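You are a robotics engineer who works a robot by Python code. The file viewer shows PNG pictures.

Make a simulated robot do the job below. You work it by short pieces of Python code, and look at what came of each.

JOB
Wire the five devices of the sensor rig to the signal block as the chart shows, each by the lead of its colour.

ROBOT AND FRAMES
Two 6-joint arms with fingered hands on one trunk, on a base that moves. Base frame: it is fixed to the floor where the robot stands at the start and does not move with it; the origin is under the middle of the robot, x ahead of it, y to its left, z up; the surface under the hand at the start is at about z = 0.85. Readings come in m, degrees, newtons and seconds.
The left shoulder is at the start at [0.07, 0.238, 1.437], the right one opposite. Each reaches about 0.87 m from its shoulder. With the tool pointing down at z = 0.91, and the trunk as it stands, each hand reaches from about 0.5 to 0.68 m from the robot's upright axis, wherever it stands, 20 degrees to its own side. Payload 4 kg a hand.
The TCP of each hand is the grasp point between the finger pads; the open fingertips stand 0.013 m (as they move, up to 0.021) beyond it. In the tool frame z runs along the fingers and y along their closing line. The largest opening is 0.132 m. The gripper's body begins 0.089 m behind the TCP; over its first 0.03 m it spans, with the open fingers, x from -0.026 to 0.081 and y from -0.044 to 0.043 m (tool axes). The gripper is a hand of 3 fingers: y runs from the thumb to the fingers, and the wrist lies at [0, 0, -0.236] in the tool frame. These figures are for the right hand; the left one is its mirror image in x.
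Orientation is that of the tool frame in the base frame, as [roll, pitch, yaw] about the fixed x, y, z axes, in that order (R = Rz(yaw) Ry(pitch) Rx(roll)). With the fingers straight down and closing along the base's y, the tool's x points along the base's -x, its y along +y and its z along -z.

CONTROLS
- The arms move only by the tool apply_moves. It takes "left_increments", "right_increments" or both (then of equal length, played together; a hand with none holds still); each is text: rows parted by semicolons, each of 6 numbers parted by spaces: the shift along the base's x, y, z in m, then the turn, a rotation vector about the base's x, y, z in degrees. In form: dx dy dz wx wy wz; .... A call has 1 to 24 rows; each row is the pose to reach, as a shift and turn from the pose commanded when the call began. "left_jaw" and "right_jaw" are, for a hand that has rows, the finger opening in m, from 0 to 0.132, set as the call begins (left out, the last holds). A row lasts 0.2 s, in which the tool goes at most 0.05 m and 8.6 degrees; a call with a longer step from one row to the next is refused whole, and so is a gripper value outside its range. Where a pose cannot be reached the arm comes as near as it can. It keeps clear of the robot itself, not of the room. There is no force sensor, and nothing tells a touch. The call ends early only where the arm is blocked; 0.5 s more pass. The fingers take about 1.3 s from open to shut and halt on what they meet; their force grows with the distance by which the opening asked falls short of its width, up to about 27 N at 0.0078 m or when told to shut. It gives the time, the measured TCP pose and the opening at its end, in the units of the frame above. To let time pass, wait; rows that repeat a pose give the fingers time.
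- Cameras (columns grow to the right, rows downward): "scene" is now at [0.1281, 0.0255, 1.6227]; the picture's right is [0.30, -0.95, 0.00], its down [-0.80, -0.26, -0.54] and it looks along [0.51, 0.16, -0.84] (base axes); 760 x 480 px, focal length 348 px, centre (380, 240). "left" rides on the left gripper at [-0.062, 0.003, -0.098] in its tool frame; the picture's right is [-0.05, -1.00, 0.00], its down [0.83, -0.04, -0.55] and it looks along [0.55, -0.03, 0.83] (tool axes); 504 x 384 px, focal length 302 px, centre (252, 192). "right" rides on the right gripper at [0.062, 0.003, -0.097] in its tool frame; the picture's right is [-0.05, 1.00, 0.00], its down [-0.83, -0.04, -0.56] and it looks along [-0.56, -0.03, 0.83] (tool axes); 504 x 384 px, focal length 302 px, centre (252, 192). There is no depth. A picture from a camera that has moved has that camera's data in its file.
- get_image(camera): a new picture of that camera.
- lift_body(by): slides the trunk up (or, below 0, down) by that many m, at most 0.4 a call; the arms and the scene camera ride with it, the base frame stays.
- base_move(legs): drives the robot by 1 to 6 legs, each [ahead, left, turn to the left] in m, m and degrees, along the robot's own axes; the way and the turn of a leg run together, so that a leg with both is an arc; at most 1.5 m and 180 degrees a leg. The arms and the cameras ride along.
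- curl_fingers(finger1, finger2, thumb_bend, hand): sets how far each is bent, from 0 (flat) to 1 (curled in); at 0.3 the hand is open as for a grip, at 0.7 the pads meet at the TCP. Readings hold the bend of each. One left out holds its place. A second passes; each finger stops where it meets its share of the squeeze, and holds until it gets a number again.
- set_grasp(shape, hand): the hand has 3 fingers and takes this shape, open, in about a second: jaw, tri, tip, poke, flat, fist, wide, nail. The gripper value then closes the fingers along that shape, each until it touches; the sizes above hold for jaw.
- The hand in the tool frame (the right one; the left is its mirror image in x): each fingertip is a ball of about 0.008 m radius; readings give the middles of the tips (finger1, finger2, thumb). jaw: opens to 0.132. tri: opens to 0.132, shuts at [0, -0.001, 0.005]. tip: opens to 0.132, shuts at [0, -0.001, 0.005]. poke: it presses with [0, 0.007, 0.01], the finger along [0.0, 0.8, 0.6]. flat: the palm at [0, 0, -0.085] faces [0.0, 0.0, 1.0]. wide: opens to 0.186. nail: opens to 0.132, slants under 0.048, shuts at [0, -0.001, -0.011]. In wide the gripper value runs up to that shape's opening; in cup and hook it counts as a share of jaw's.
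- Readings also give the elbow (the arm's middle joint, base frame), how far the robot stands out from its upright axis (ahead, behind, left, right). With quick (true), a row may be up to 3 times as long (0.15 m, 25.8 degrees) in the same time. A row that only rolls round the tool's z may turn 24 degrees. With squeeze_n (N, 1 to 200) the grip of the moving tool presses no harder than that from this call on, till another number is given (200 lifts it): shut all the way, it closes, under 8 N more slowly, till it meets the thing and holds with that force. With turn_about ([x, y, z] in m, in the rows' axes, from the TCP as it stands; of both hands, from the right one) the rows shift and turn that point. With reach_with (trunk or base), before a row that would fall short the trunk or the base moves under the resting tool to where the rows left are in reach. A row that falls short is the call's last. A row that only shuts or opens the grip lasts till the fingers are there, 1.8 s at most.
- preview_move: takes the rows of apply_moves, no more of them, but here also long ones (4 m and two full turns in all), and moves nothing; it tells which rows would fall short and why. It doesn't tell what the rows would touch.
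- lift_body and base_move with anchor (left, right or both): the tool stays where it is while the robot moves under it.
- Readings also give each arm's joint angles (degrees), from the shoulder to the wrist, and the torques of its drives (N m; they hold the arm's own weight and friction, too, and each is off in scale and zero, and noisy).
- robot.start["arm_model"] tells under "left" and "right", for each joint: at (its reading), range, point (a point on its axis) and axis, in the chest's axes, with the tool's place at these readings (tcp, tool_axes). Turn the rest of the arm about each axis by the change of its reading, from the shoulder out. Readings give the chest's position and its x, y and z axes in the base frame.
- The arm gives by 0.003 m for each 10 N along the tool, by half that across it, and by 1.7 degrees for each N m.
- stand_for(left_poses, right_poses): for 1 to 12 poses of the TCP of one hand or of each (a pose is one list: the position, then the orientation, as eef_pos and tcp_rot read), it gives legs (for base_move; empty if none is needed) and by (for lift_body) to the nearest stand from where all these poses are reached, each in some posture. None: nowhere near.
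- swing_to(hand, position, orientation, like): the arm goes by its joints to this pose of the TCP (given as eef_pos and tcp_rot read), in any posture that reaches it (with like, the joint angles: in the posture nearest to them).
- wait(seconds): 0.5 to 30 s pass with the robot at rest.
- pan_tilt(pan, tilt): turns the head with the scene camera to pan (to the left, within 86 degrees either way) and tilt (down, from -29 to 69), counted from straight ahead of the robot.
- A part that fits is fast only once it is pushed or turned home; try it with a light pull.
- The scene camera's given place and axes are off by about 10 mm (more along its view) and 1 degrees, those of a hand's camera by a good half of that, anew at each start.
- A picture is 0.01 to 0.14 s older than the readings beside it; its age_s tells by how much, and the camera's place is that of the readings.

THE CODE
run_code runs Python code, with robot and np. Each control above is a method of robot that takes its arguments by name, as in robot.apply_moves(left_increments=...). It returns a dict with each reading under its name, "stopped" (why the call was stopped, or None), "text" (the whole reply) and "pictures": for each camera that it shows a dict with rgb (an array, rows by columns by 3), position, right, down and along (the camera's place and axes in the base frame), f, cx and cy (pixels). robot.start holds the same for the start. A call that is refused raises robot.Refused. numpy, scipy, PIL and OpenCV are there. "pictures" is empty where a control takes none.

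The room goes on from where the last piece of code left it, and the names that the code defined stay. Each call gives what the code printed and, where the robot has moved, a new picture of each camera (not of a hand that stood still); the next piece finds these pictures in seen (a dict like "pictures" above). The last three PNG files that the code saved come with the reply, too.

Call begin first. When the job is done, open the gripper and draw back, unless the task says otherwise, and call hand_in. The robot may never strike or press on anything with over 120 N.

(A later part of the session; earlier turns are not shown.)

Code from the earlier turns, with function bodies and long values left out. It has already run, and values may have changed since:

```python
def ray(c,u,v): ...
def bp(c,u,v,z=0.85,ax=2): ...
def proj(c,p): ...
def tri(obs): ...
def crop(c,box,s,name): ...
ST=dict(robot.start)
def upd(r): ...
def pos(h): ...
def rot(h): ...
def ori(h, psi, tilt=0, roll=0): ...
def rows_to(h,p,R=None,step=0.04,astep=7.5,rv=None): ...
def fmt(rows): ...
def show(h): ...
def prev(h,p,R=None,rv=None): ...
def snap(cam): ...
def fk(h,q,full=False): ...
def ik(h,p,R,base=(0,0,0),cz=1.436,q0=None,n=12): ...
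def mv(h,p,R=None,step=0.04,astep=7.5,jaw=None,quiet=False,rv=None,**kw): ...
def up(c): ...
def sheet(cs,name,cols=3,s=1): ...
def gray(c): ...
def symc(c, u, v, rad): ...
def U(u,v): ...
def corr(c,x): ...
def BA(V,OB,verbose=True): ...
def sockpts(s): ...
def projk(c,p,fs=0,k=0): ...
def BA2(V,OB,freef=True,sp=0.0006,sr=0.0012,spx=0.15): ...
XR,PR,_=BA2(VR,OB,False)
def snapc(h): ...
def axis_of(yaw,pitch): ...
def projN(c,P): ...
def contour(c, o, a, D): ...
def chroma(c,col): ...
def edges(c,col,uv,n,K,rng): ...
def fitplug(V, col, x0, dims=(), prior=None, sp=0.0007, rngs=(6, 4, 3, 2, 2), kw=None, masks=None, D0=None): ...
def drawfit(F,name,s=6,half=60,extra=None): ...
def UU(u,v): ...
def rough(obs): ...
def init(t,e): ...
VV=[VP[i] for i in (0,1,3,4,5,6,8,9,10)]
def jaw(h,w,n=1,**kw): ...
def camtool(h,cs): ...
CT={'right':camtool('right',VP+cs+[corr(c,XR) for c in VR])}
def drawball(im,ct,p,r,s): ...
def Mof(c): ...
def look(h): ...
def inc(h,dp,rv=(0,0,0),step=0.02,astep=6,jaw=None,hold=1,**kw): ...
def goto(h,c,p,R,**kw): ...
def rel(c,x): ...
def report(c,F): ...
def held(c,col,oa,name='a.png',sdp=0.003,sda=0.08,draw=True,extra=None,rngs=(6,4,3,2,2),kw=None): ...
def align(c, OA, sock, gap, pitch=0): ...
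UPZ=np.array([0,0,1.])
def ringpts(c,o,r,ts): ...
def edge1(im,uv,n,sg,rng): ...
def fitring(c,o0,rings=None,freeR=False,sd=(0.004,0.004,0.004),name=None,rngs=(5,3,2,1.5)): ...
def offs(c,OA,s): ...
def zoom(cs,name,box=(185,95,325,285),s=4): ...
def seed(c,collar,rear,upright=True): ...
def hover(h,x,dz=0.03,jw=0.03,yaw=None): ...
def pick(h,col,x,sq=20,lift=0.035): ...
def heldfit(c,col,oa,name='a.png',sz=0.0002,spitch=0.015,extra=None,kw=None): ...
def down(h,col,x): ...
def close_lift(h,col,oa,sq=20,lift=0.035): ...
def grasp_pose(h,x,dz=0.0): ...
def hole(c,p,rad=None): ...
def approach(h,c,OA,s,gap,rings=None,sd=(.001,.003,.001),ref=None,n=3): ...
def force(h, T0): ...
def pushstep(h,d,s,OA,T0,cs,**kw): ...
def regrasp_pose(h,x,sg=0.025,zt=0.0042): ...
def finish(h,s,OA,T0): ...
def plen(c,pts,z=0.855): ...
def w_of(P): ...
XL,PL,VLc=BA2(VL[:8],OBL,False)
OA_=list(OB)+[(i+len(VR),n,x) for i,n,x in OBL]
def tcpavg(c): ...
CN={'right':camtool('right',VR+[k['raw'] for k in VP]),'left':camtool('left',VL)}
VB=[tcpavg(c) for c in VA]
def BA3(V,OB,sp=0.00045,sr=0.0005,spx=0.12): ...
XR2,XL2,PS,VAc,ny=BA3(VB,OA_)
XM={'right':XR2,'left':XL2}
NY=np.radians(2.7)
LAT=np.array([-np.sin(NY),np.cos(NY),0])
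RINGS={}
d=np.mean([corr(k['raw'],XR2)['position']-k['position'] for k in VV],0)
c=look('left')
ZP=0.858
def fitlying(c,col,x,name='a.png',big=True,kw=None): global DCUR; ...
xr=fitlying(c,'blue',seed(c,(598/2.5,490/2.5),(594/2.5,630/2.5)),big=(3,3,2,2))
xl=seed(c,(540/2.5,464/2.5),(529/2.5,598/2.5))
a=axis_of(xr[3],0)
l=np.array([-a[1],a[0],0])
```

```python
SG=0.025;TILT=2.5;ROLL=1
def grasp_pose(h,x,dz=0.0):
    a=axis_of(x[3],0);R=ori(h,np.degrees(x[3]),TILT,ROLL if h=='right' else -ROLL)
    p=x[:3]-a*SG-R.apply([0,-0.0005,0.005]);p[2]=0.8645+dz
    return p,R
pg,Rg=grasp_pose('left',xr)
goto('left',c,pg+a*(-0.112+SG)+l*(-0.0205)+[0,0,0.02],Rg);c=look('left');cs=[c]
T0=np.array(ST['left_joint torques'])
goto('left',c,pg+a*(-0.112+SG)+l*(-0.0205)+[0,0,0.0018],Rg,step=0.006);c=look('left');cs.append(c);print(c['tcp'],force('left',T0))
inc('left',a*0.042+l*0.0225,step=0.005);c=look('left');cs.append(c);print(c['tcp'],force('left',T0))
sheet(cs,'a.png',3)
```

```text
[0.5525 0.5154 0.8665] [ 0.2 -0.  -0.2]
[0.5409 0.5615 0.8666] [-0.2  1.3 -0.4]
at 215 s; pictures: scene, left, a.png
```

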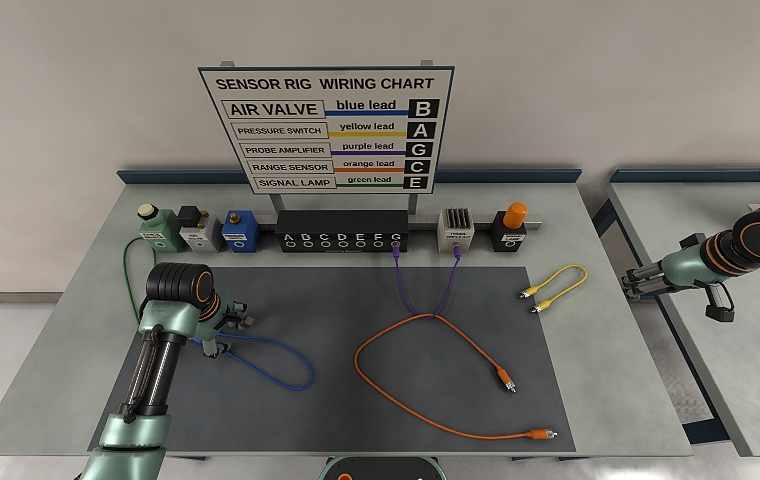

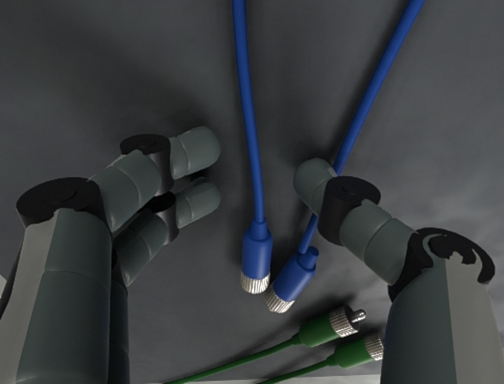

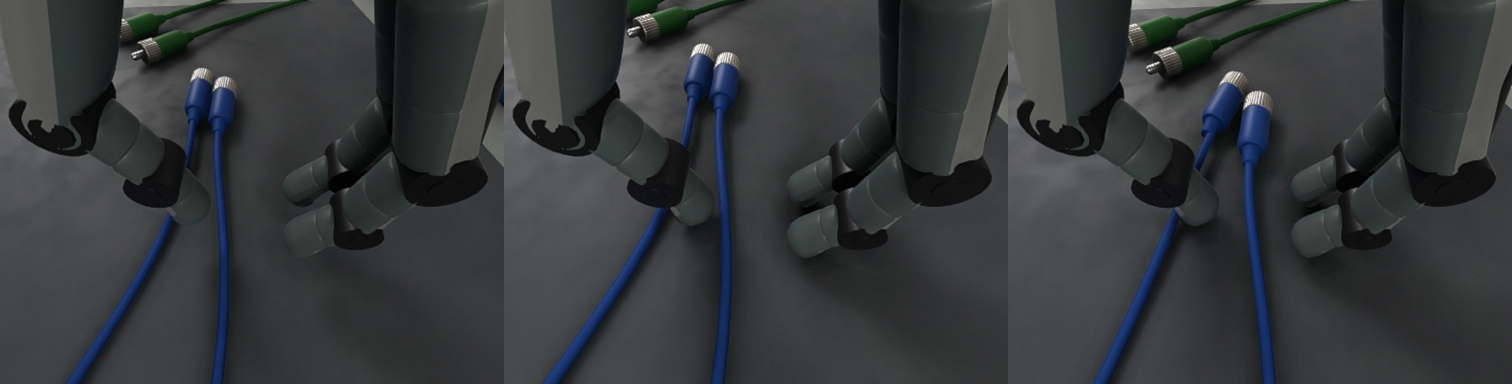

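```python
inc('left',a*0.012+UPZ*0.001,step=0.005)
for w in (0.045,0.06,0.075,0.09): jaw('left',w)
jaw('left',0.03)
c=look('left');sheet([c],'a.png',1,2)
```

```text
open 0.0438 [0.56, 0.56, 0.57] [[-0.0122, 0.0297, 0.0066], [0.0124, 0.0289, 0.0051], [0.0, -0.0322, 0.0037]] None
open 0.0586 [0.52, 0.52, 0.52] [[-0.012, 0.0378, 0.0058], [0.0122, 0.0382, 0.0071], [-0.0005, -0.0382, 0.0042]] None
open 0.0745 [0.47, 0.48, 0.48] [[-0.0117, 0.0456, 0.0063], [0.0118, 0.0451, 0.0063], [0.0004, -0.0458, 0.004]] None
open 0.0873 [0.43, 0.43, 0.44] [[-0.013, 0.052, 0.006], [0.0121, 0.0515, 0.0061], [0.0, -0.0542, 0.0043]] None
open 0.0283 [0.64, 0.64, 0.62] [[-0.0112, 0.019, 0.0045], [0.0115, 0.0184, 0.0032], [-0.0002, -0.0202, 0.0032]] None
at 225 s; pictures: scene, left, a.png
```

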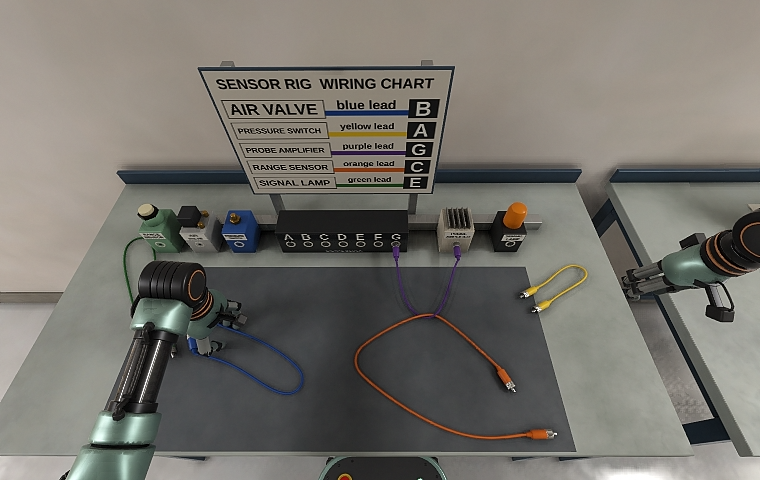

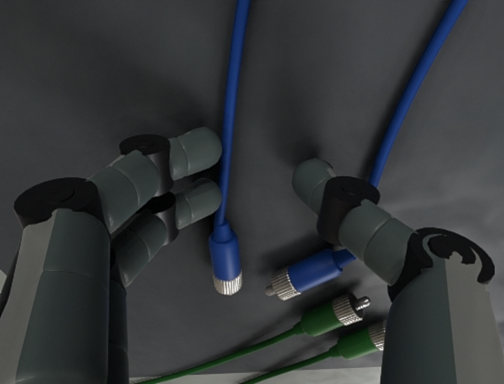

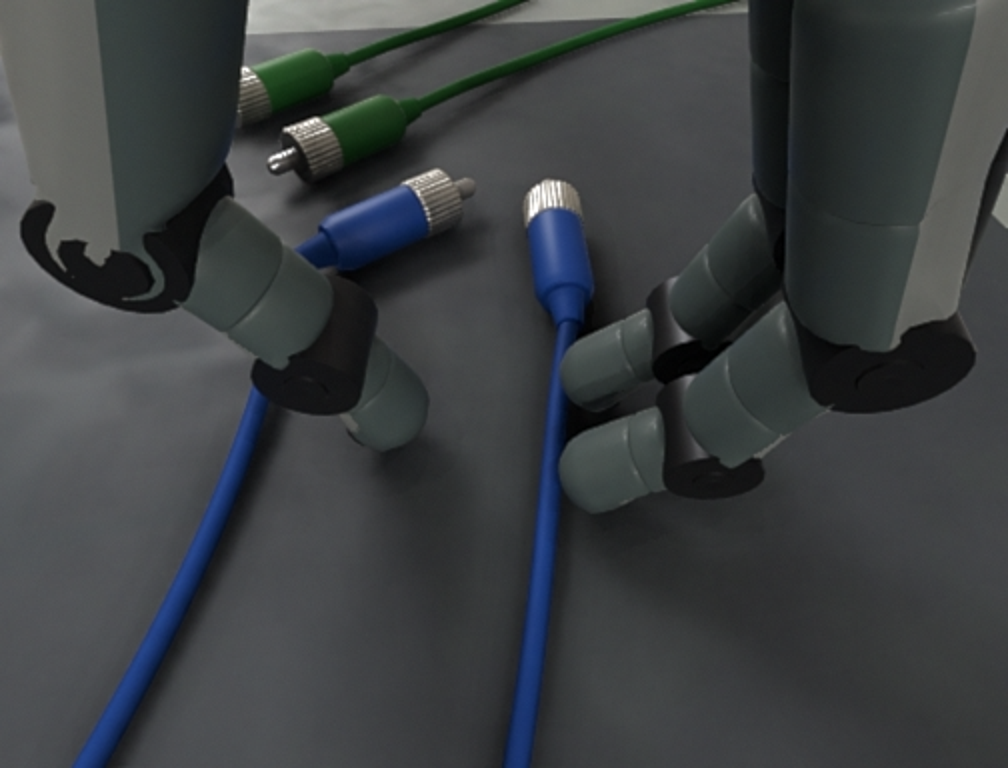

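```python
def down(h,col,x,kw=None):
    x=np.array(x)
    c=look(h);goto(h,c,*grasp_pose(h,x,0.016),step=0.012)
    c=look(h);x=fitlying(c,col,x,big=(8,6,4,3,2,2),kw=kw);T0=np.array(ST[h+'_joint torques'])
    goto(h,c,*grasp_pose(h,x,0.0),step=0.006)
    for k in range(3):
        c=look(h);x=fitlying(c,col,x,big=False,kw=kw);oa=rel(c,x);Fz=force(h,T0)
        p,R=grasp_pose(h,x);d=p-c['tcp'];print('   d',np.round(d*1e3,1),'F',Fz,'z',round(c['tcp'][2],4))
        if Fz[2]<-1.2: d[2]=0
        elif d[2]>-0.0003: d[2]=0
        if k==2 or (d[2]>-0.0005 and np.linalg.norm(d[:2])<0.0012): break
        inc(h,d)
    return c,x,oa
def heldfit(c,col,oa,name='a.png',sz=0.0002,spitch=0.015,extra=None,kw=None):
    o=c['tcp']+c['Rt'].apply(oa[0]);a=c['Rt'].apply(oa[1]);x=np.r_[o,np.arctan2(a[1],a[0]),np.arcsin(a[2])]
    F=fitplug([c],col,x,prior=(x,np.array([.003,.003,sz,.1,spitch])),kw=kw or dict(bs=0.4),rngs=(10,8,6,4,3,2,2),D0=DCUR);report(c,F)
    drawfit(F,name,5,70,extra);return rel(c,F['x'])
def close_lift(h,col,oa,sq=12,lift=0.035):
    cs=[look(h)];jaw(h,0.0,squeeze_n=sq)
    c=look(h);cs.append(c);oa=heldfit(c,col,oa,'b.png')
    inc(h,[0,0,lift],step=0.007)
    c=look(h);cs.append(c);oa=heldfit(c,col,oa,'b.png');print('opening',ST[h+'_opening'],ST[h+'_fingertips'])
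    zoom(cs,'c.png',(180,130,330,310),3)
    return c,oa
x=fitlying(c,'blue',seed(c,(552/2,200/2),(568/2,310/2)))
inc('left',UPZ*0.02,step=0.007)
c=look('left');x=fitlying(c,'blue',x)
c,x,oa=down('left','blue',x)
```

```text
in tool mm [77.62 12.01 13.84] axis [ 0.994 -0.11   0.02 ] | world [0.5705 0.6478 0.858 ] [84.47  1.35] sd [0.09 0.26 0.19] [0.14 0.24] cost 0.27
   radii 7.43 8.06
in tool mm [84.96 11.78 33.47] axis [ 0.987 -0.161  0.021] | world [0.5715 0.6559 0.8579] [87.51  1.25] sd [0.09 0.25 0.2 ] [0.16 0.25] cost 0.24
   radii 7.29 8.0
in tool mm [25.09 -1.97 23.45] axis [ 1.    -0.003  0.016] | world [0.5713 0.6552 0.8578] [87.34  1.28] sd [0.06 0.16 0.19] [0.13 0.25] cost 0.32
   radii 7.38 7.74
in tool mm [24.96 -0.2   8.66] axis [1.    0.006 0.024] | world [0.5712 0.6558 0.8579] [87.29  1.39] sd [0.05 0.17 0.18] [0.11 0.24] cost 0.24
   radii 7.44 7.85
   d [ 0.2  0.1 -0.8] F [-0.3 -0.3  1.5] z 0.8653
in tool mm [25.04  0.02  8.59] axis [1.    0.006 0.026] | world [0.5712 0.6557 0.8579] [87.22  1.29] sd [0.05 0.17 0.18] [0.11 0.24] cost 0.26
   radii 7.45 7.92
   d [ 0.4  0.2 -0.7] F [-0.3 -0.7 -1.3] z 0.8652
at 233 s; pictures: scene, left, a.png
```

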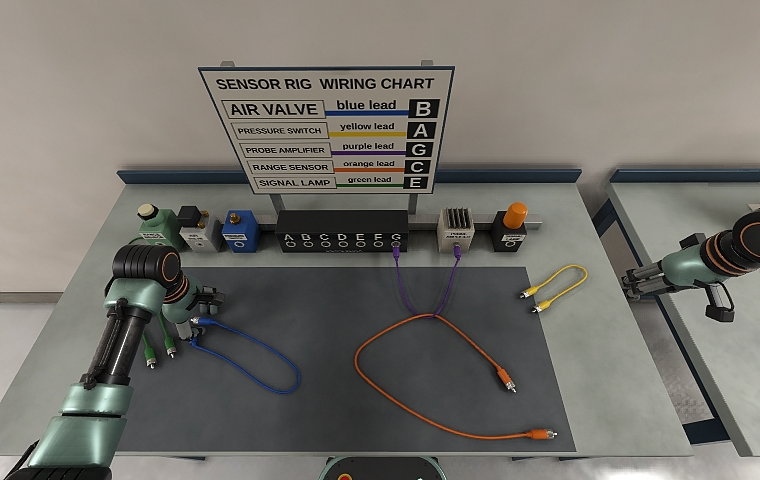

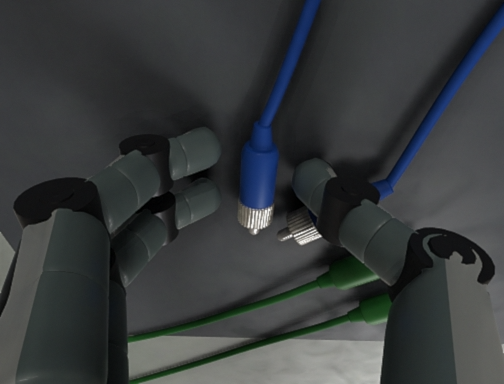

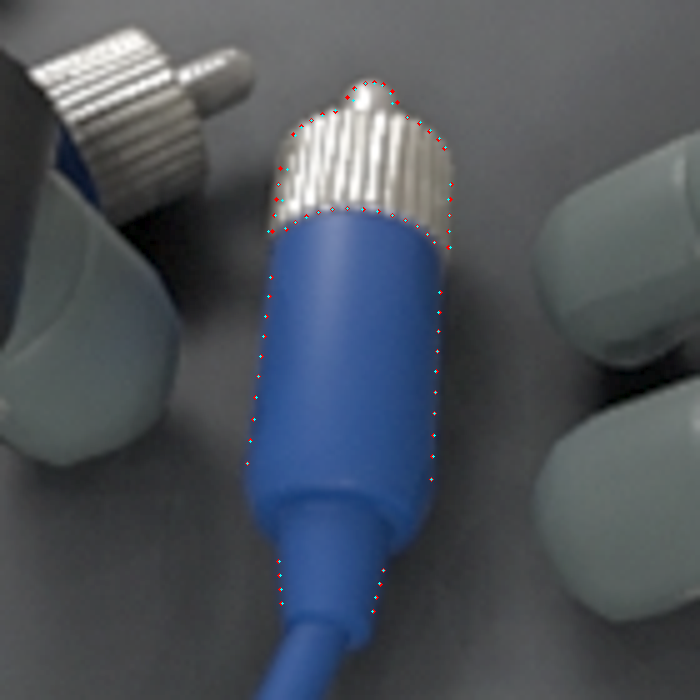

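```python
c,OA=close_lift('left','blue',oa)
```

```text
open 0.0113 [0.67, 0.67, 0.67] [[-0.0116, 0.0143, 0.0048], [0.0112, 0.0135, 0.0052], [-0.0004, -0.013, 0.0043]] None
in tool mm [25.37  0.84  8.71] axis [ 0.999 -0.021  0.028] | world [0.5733 0.6557 0.8574] [88.8   1.06] sd [0.06 0.19 0.18] [0.11 0.33] cost 0.40
in tool mm [25.82  0.79  8.87] axis [ 0.999 -0.032  0.012] | world [0.5712 0.6573 0.8921] [89.43  2.01] sd [0.07 0.19 0.19] [0.12 0.34] cost 0.47
opening 0.011 [[-0.0116, 0.0143, 0.0048], [0.0112, 0.0135, 0.0052], [-0.0004, -0.013, 0.0043]]
at 236 s; pictures: scene, left, b.png, c.png
```

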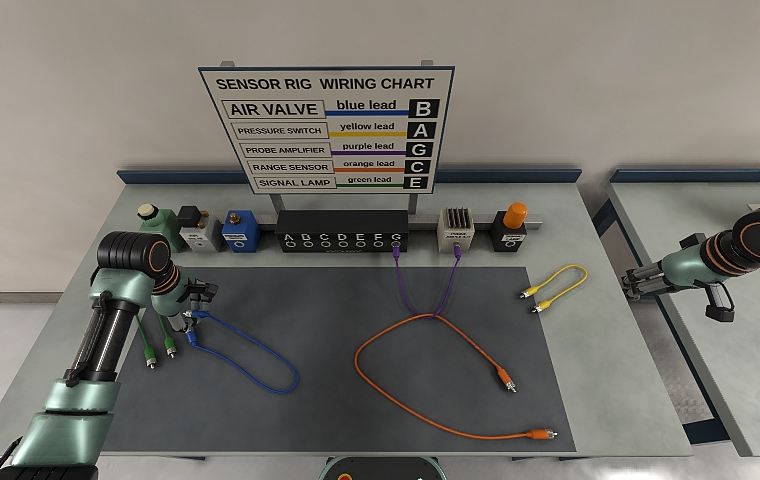

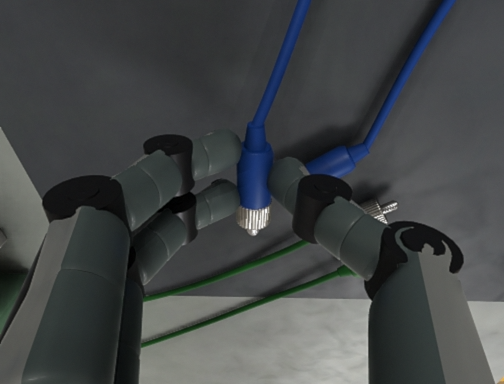

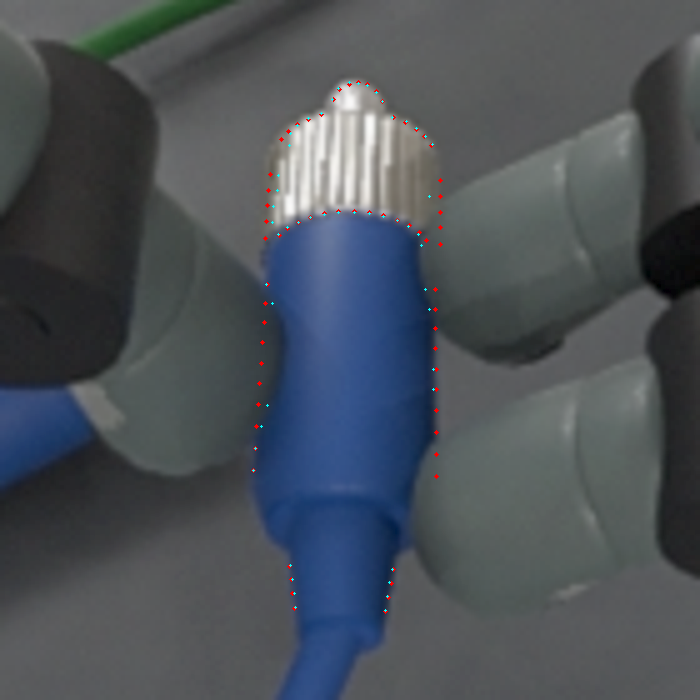

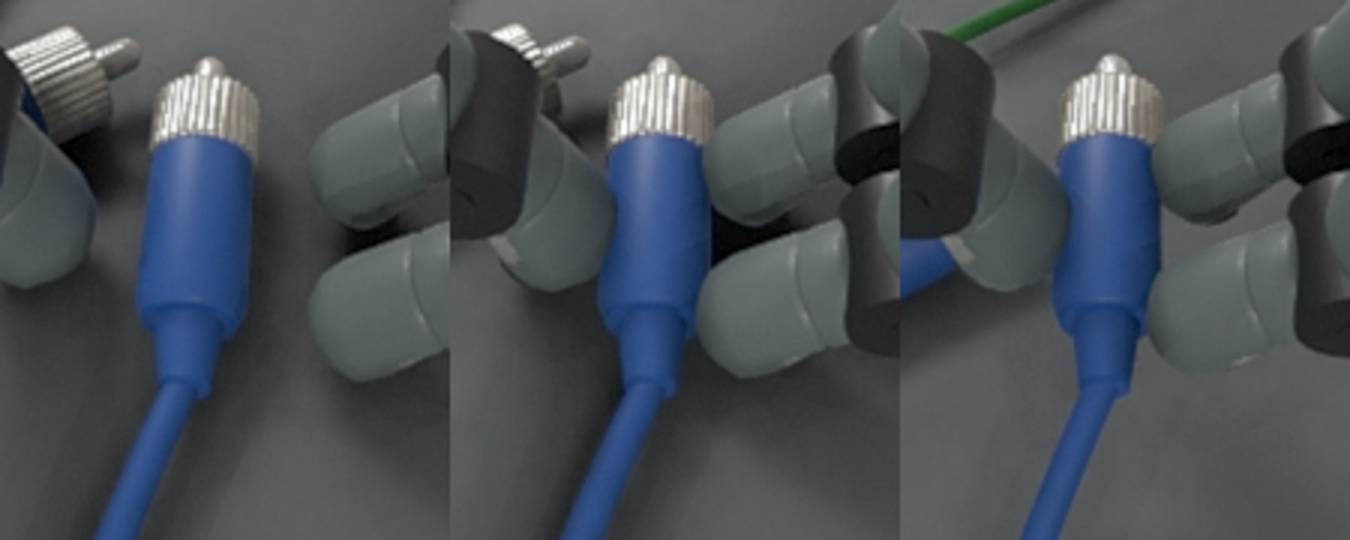

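```python
def psi_of(h,Rt):
    f=Rt.apply([-1,0,0] if h=='right' else [1,0,0]);return np.degrees(np.arctan2(f[1],f[0]))
def carry(h,wps,step=0.014,astep=4.5):
    # wps: (x,y,z,dyaw)
    for w in wps:
        inc(h,np.array(w[:3])-pos(h),[0,0,w[3]],step=step,astep=astep,hold=0)
        print(np.round(pos(h),3),round(psi_of(h,rot(h))),ST[h+'_opening'],ST[h+'_joint angles'])
        if ST[h+'_opening']<0.008: print('LOST');return False
    return True
def front(h,col,OA,name,gap=0.03,ringsel=None,sd=(.0015,.004,.0015)):
    c=look(h);goto(h,c,*align(c,OA,PR[name],gap),step=0.012,astep=4)
    c=look(h);OA=heldfit(c,col,OA,'a.png')
    x,s_,co=fitring(c,PR[name],ringsel or RINGS[h][:2],sd=sd,name='b.png');s=x[:3];print('socket',s,(s-PR[name])*1e3,s_*1e3,round(co,2));offs(c,OA,s)
    return c,OA,s
carry('left',[(0.645,0.56,0.90,-40),(0.685,0.46,0.90,-35)])
c,OA,s=front('left','blue',OA,'B')
```

```text
[0.647 0.56  0.9  ] 48 0.011 [15.6, 10.3, 0.0, 88.0, 9.0, -101.1, -46.2]
[0.685 0.46  0.9  ] 12 0.0111 [21.1, -4.1, 0.0, 81.1, -3.1, -99.4, -79.9]
in tool mm [26.    0.19  8.7 ] axis [ 0.999 -0.041 -0.005] | world [0.7288 0.4298 0.8915] [3.25 1.35] sd [0.19 0.08 0.18] [0.14 0.44] cost 0.13
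socket [0.7597 0.4306 0.8904] [ 0.1877  0.0294 -0.4123] [0.2131 0.0243 0.1885] 0.15
gap collar 30.90  hole is left -0.82 up -1.28 of pin; yaw err 0.6 pitch 1.3
at 242 s; pictures: scene, left, a.png, b.png
```

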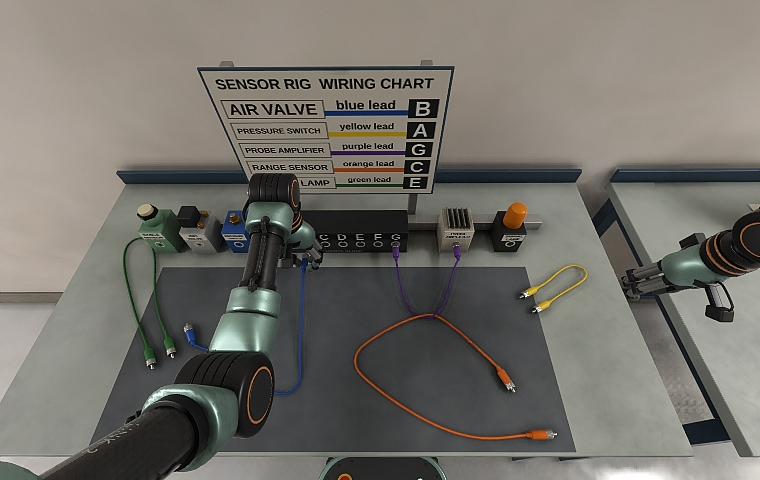

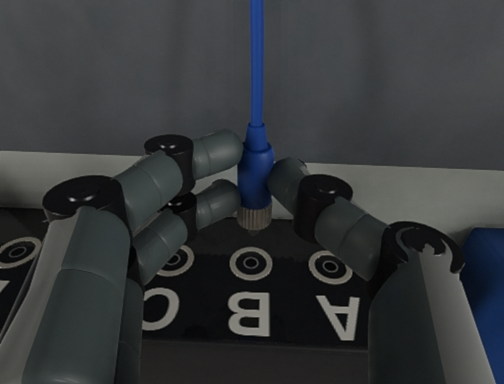

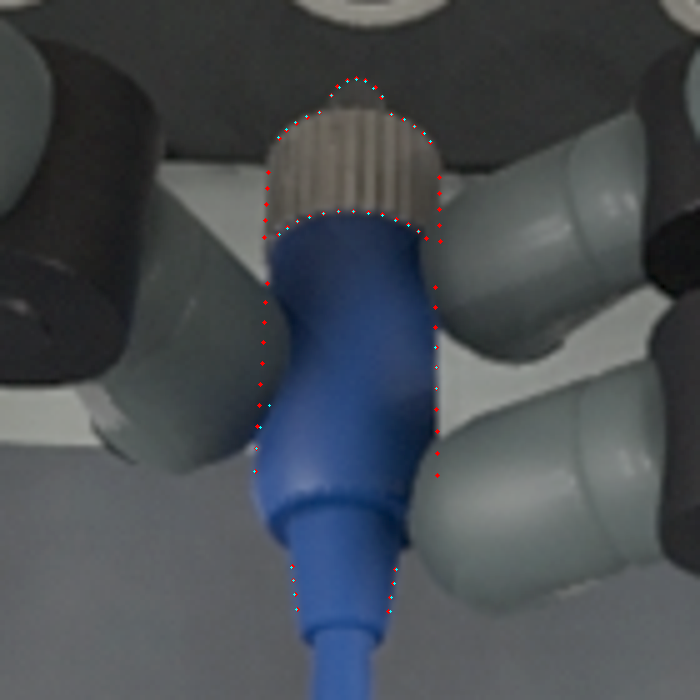

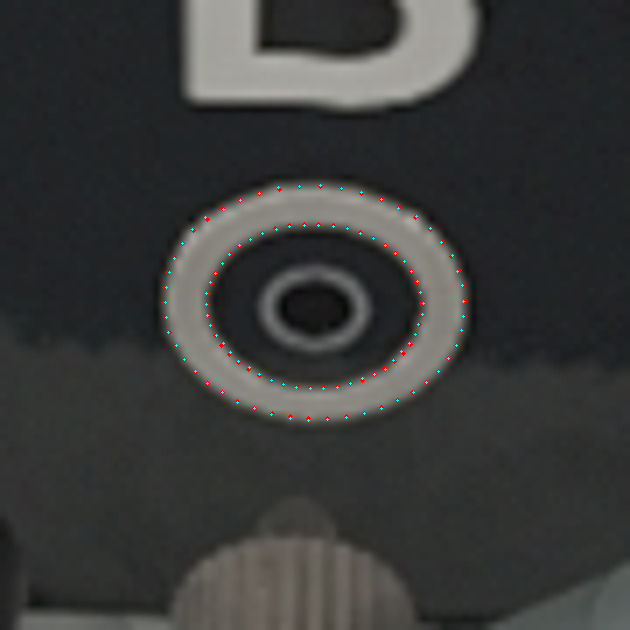

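```python
def push_home(h,s,OA,e,sq=22,upto=9):
    cs=[];T0=np.array(ST[h+'_joint torques'])
    e=pushstep(h,e[0]-0.006,s,OA,T0,cs)
    if force(h,T0)[0]>5: print('early resistance');zoom(cs,'a.png');return False,T0
    e=pushstep(h,0.004,s,OA,T0,cs,jaw=0,squeeze_n=sq);o0=ST[h+'_opening'];ok=False
    for k in range(upto):
        e=pushstep(h,0.003 if k<2 else 0.002,s,OA,T0,cs)
        if ST[h+'_opening']<o0-0.0012: print('slipping');break
        if e[0]<0.0003: ok=True;break
        if force(h,T0)[0]>17: print('high force');break
    zoom(cs[:1]+cs[-3:],'a.png',s=3);return ok,T0
c,s,e=approach('left',c,OA,s,0.0135,RINGS['left'][:2],(.001,.003,.001))
ok,T0=push_home('left',s,OA,e);print(ok)
```

```text
[0.76   0.4308 0.8913] 0.28 gap collar 13.37  hole is left -0.90 up 0.27 of pin; yaw err 0.1 pitch -0.3
[0.7606 0.4306 0.8915] 0.29 gap collar 13.52  hole is left 0.17 up 0.29 of pin; yaw err 0.1 pitch -0.3
F [1.2 0.5 0.2] open 0.0111 gap collar 7.76  hole is left -0.22 up 1.46 of pin; yaw err 0.1 pitch -0.3
F [3.9 0.9 1.8] open 0.0103 gap collar 5.02  hole is left 0.98 up 1.98 of pin; yaw err -0.0 pitch -0.5
F [6.  0.7 2.6] open 0.0108 gap collar 3.13  hole is left 0.55 up 0.93 of pin; yaw err -0.0 pitch -0.7
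F [8.7 0.7 3.3] open 0.0108 gap collar 2.21  hole is left -0.13 up 1.45 of pin; yaw err -0.1 pitch -0.8
F [10.8  0.7  3.5] open 0.0109 gap collar 0.91  hole is left -0.27 up 2.16 of pin; yaw err 0.0 pitch -0.9
F [8.2 0.6 3.6] open 0.0108 gap collar -1.97  hole is left 0.97 up 2.17 of pin; yaw err -0.1 pitch -0.8
True
at 249 s; pictures: scene, left, b.png, a.png
```

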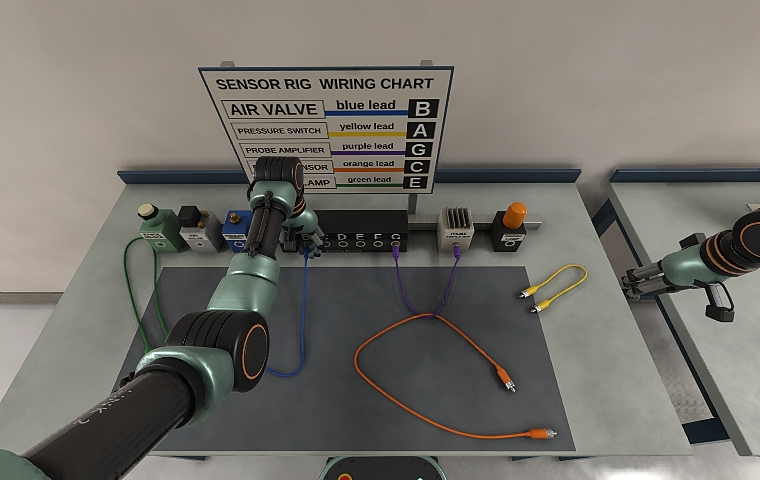

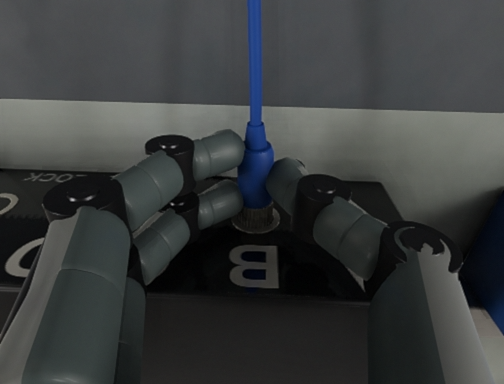

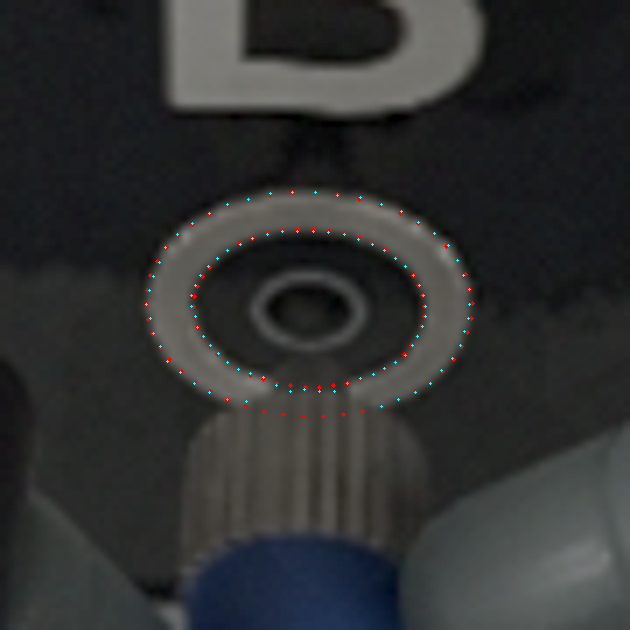

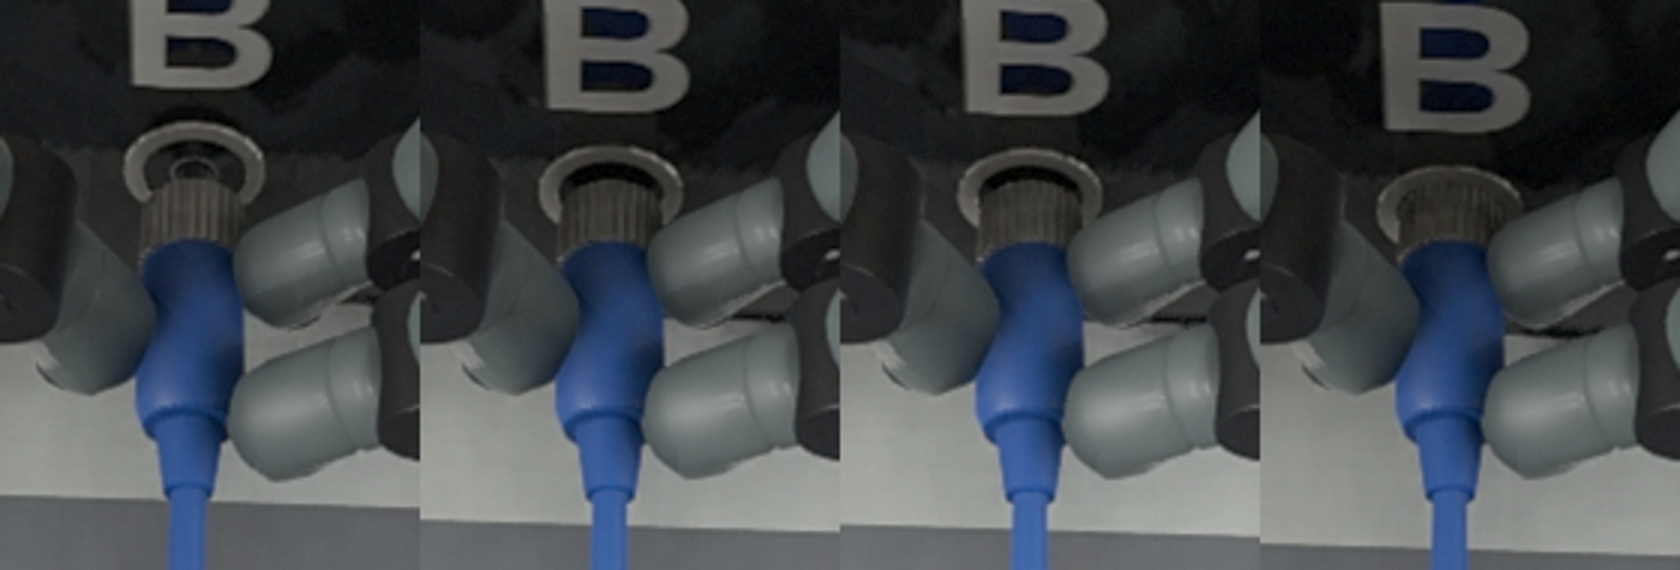

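```python
ZP=0.8595
c=finish('left',s,OA,T0)
mv('left',[0.56,0.60,0.94],ori('left',10));c=look('left');sheet([c],'b.png',1,2)
```

```text
F [9.6 0.8 4.3] open 0.0109 gap collar -2.16  hole is left 0.90 up 2.35 of pin; yaw err -0.1 pitch -0.9
F [4.6 0.7 4.4] open 0.0108 gap collar -1.52  hole is left 0.52 up 2.12 of pin; yaw err -0.0 pitch -0.5
F [-3.   0.5  0.2] open 0.01 gap collar -0.33  hole is left 0.72 up 1.07 of pin; yaw err -0.1 pitch -0.2
open 0.0283 [0.62, 0.62, 0.62] [[-0.0122, 0.021, 0.0049], [0.0123, 0.0224, 0.0052], [0.0002, -0.0237, 0.004]] None
left t 258.6 pos [0.5611 0.6001 0.9383] rot [-179.8, 0.1, 9.6] open 0.0282 q [3.8, 25.6, 0.0, 106.3, 27.0, -108.5, -76.4]
at 259 s; pictures: scene, left, a.png, b.png
```

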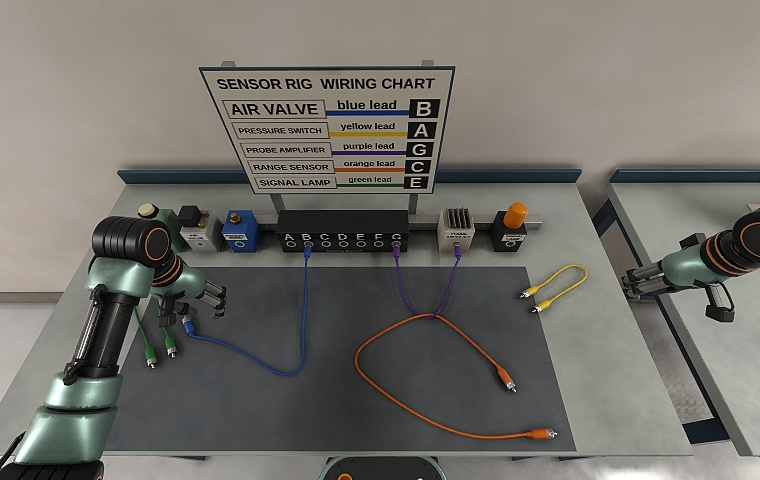

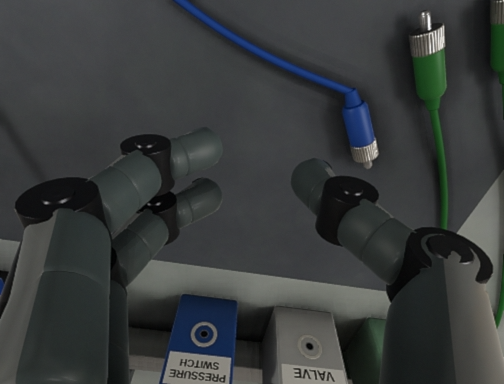

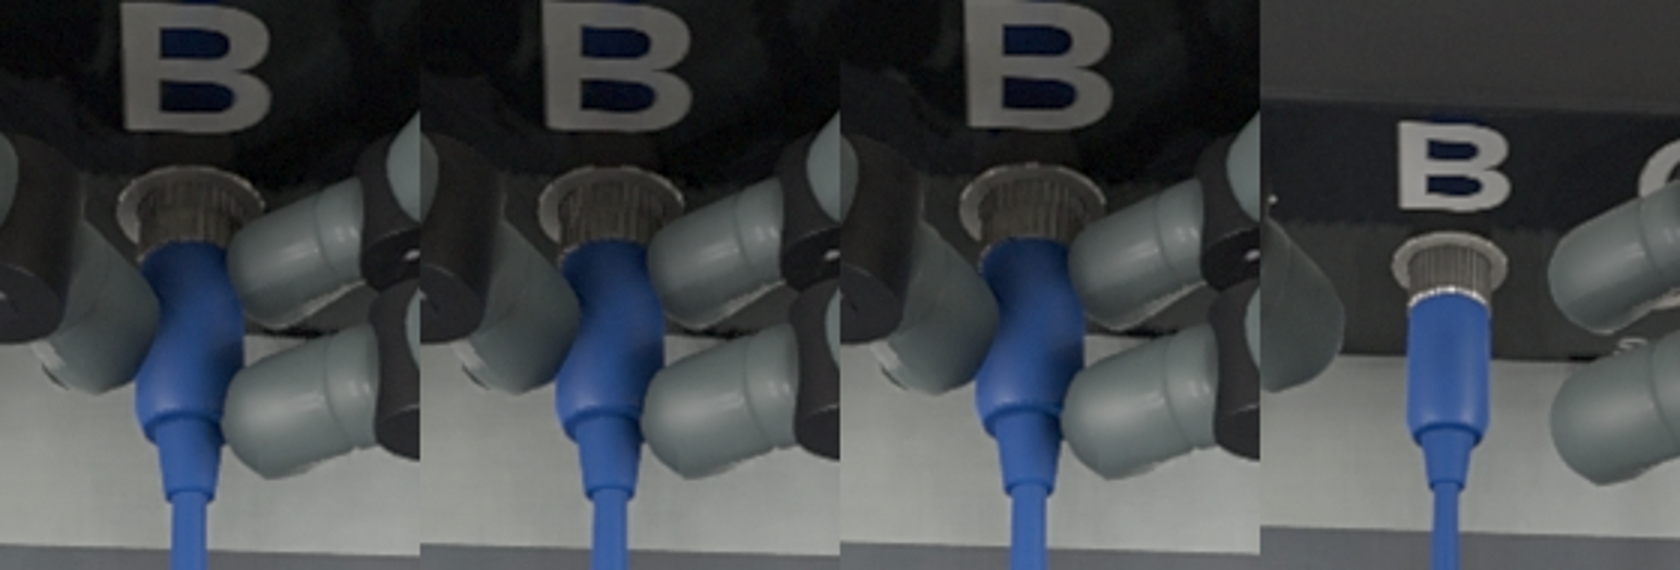

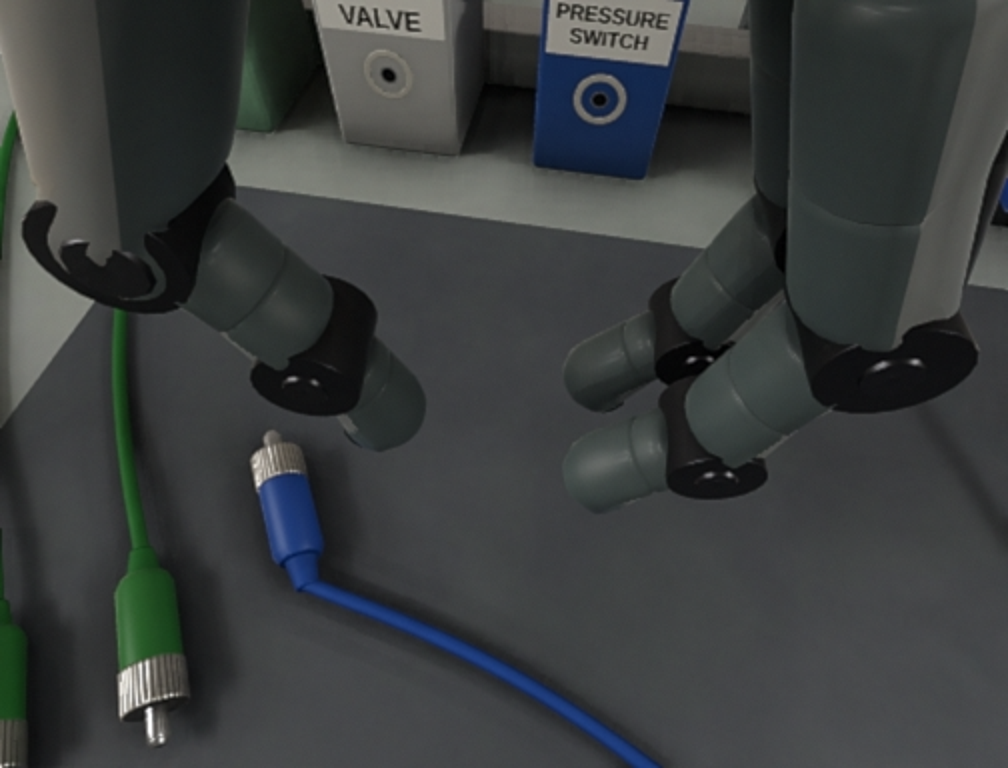

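```python
x=fitlying(c,'blue',seed(c,(278/2,462/2),(300/2,570/2)))
c=hover('left',x,0.03);x=fitlying(c,'blue',x)
c,x,oa=down('left','blue',x)
c,OA=close_lift('left','blue',oa)
```

```text
in tool mm [ 24.   -73.01  79.09] axis [ 0.901 -0.433 -0.03 ] | world [0.573  0.6755 0.8595] [35.15  1.62] sd [0.1  0.12 0.2 ] [0.14 0.26] cost 0.06
   radii 7.5 7.99
left t 260.6 pos [0.5521 0.6599 0.8939] rot [179.2, -2.4, 35.1] open 0.0301 q [-1.7, 34.8, 0.0, 99.1, 34.1, -93.3, -53.0]
in tool mm [24.86 -1.11 35.52] axis [ 1.    -0.002  0.015] | world [0.5735 0.676  0.8595] [35.32  1.54] sd [0.12 0.1  0.19] [0.11 0.24] cost 0.08
   radii 7.5 7.92
in tool mm [24.11 -1.05 22.27] axis [1.    0.005 0.021] | world [0.5736 0.6748 0.8594] [35.4   1.43] sd [0.13 0.1  0.19] [0.1  0.24] cost 0.12
   radii 7.42 7.9
in tool mm [24.6  -0.34  6.88] axis [ 1.    -0.004  0.019] | world [0.5727 0.674  0.8594] [35.36  1.33] sd [0.14 0.11 0.18] [0.09 0.23] cost 0.09
   radii 7.47 8.0
   d [-0.1 -0.5 -0.7] F [ 0.3 -0.5 -1.7] z 0.8652
open 0.0104 [0.66, 0.66, 0.67] [[-0.0124, 0.0134, 0.0049], [0.0117, 0.0142, 0.0048], [-0.0005, -0.0125, 0.0037]] None
in tool mm [25.47  1.28  7.05] axis [ 0.999 -0.029  0.02 ] | world [0.5738 0.6745 0.8592] [36.89  1.28] sd [0.15 0.12 0.18] [0.1  0.31] cost 0.10
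in tool mm [25.91  0.95  7.2 ] axis [ 0.999 -0.036  0.003] | world [0.5736 0.6743 0.8926] [37.27  2.18] sd [0.16 0.13 0.18] [0.12 0.32] cost 0.20
opening 0.0105 [[-0.0124, 0.0134, 0.0049], [0.0117, 0.0142, 0.0048], [0.0005, -0.0128, 0.0043]]
at 265 s; pictures: scene, left, a.png, b.png, c.png
```

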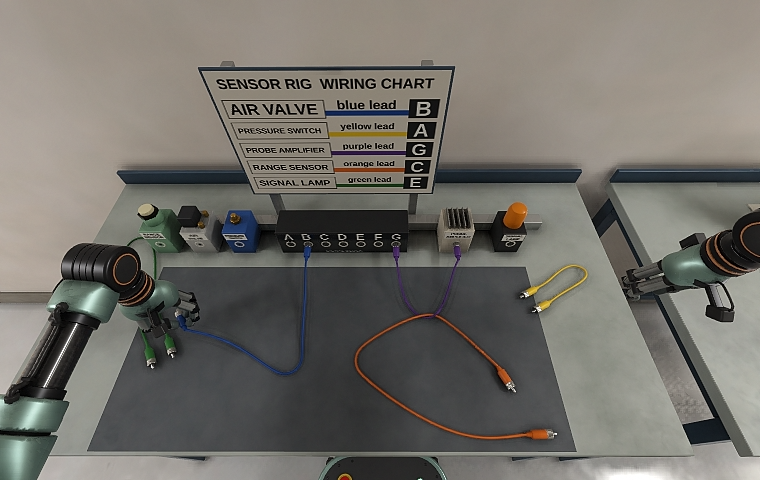

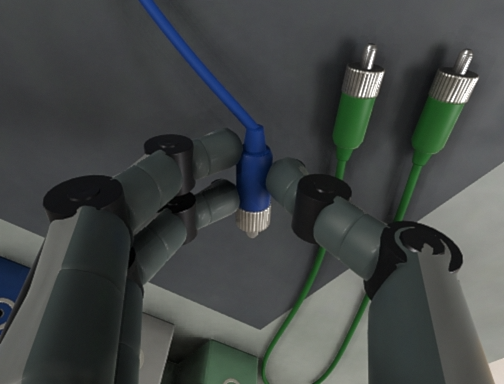

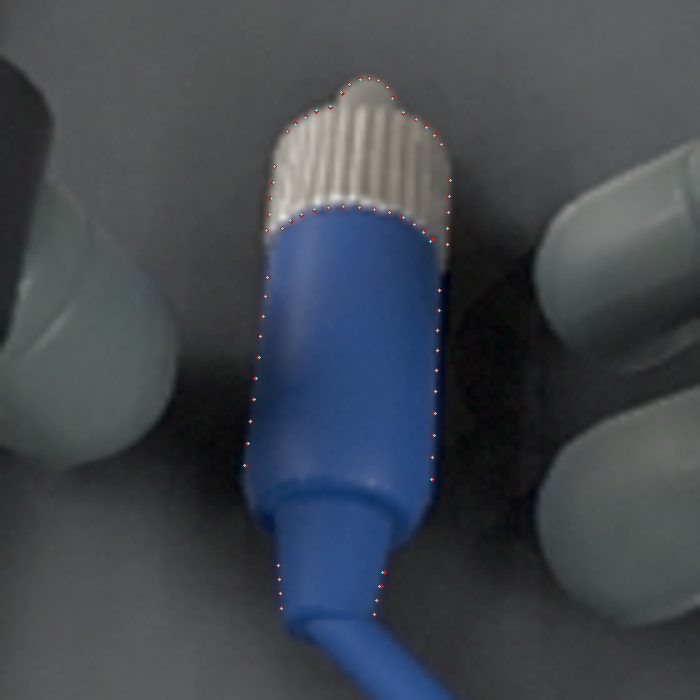

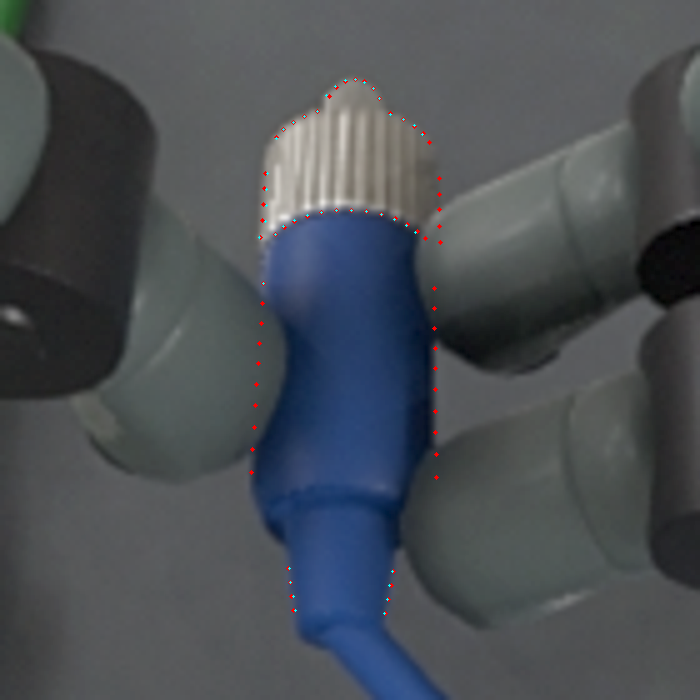

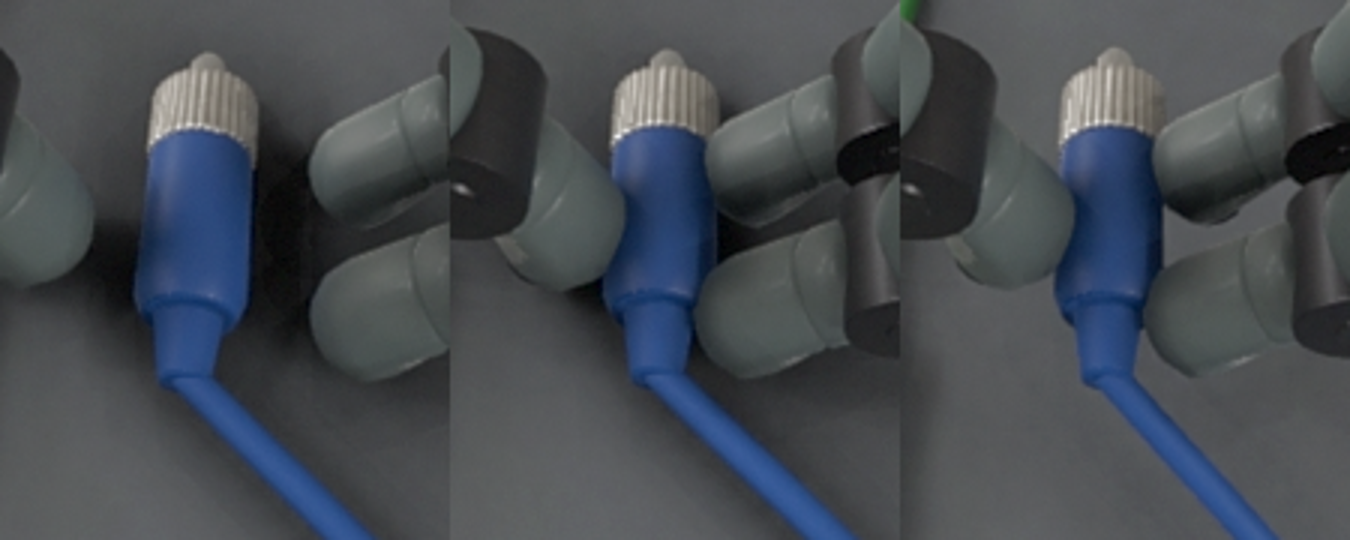

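```python
carry('left',[(0.66,0.69,0.899,-28)])
HOLE=[(0.0031,1)]
c,OA,s=front('left','blue',OA,'valve',ringsel=HOLE,sd=(.0005,.003,.0005))
c,s,e=approach('left',c,OA,s,0.014,HOLE,(.0005,.003,.0005),ref=PR['valve']);show('left')
```

```text
[0.662 0.689 0.901] 7 0.0105 [22.8, 26.6, 0.0, 71.0, 25.8, -93.4, -94.4]
in tool mm [26.06  0.94  7.28] axis [ 1.    -0.031 -0.002] | world [0.7188 0.6914 0.8903] [2.44 0.86] sd [0.26 0.19 0.19] [0.28 0.8 ] cost 0.22
socket [0.7483 0.691  0.891 ] [ 0.2592 -0.7621  0.2749] [0.3731 0.0299 0.3309] 0.05
gap collar 29.46  hole is left -1.81 up 0.58 of pin; yaw err -0.3 pitch 0.9
[0.748  0.6908 0.8906] 0.05 gap collar 14.52  hole is left 0.12 up -0.10 of pin; yaw err -0.3 pitch -0.2
left t 270.0 pos [0.7075 0.691  0.8979] rot [178.8, 0.3, 0.6] open 0.0105 q [36.7, 21.8, 0.0, 50.8, 18.4, -90.1, -106.2]
at 270 s; pictures: scene, left, a.png, b.png
```

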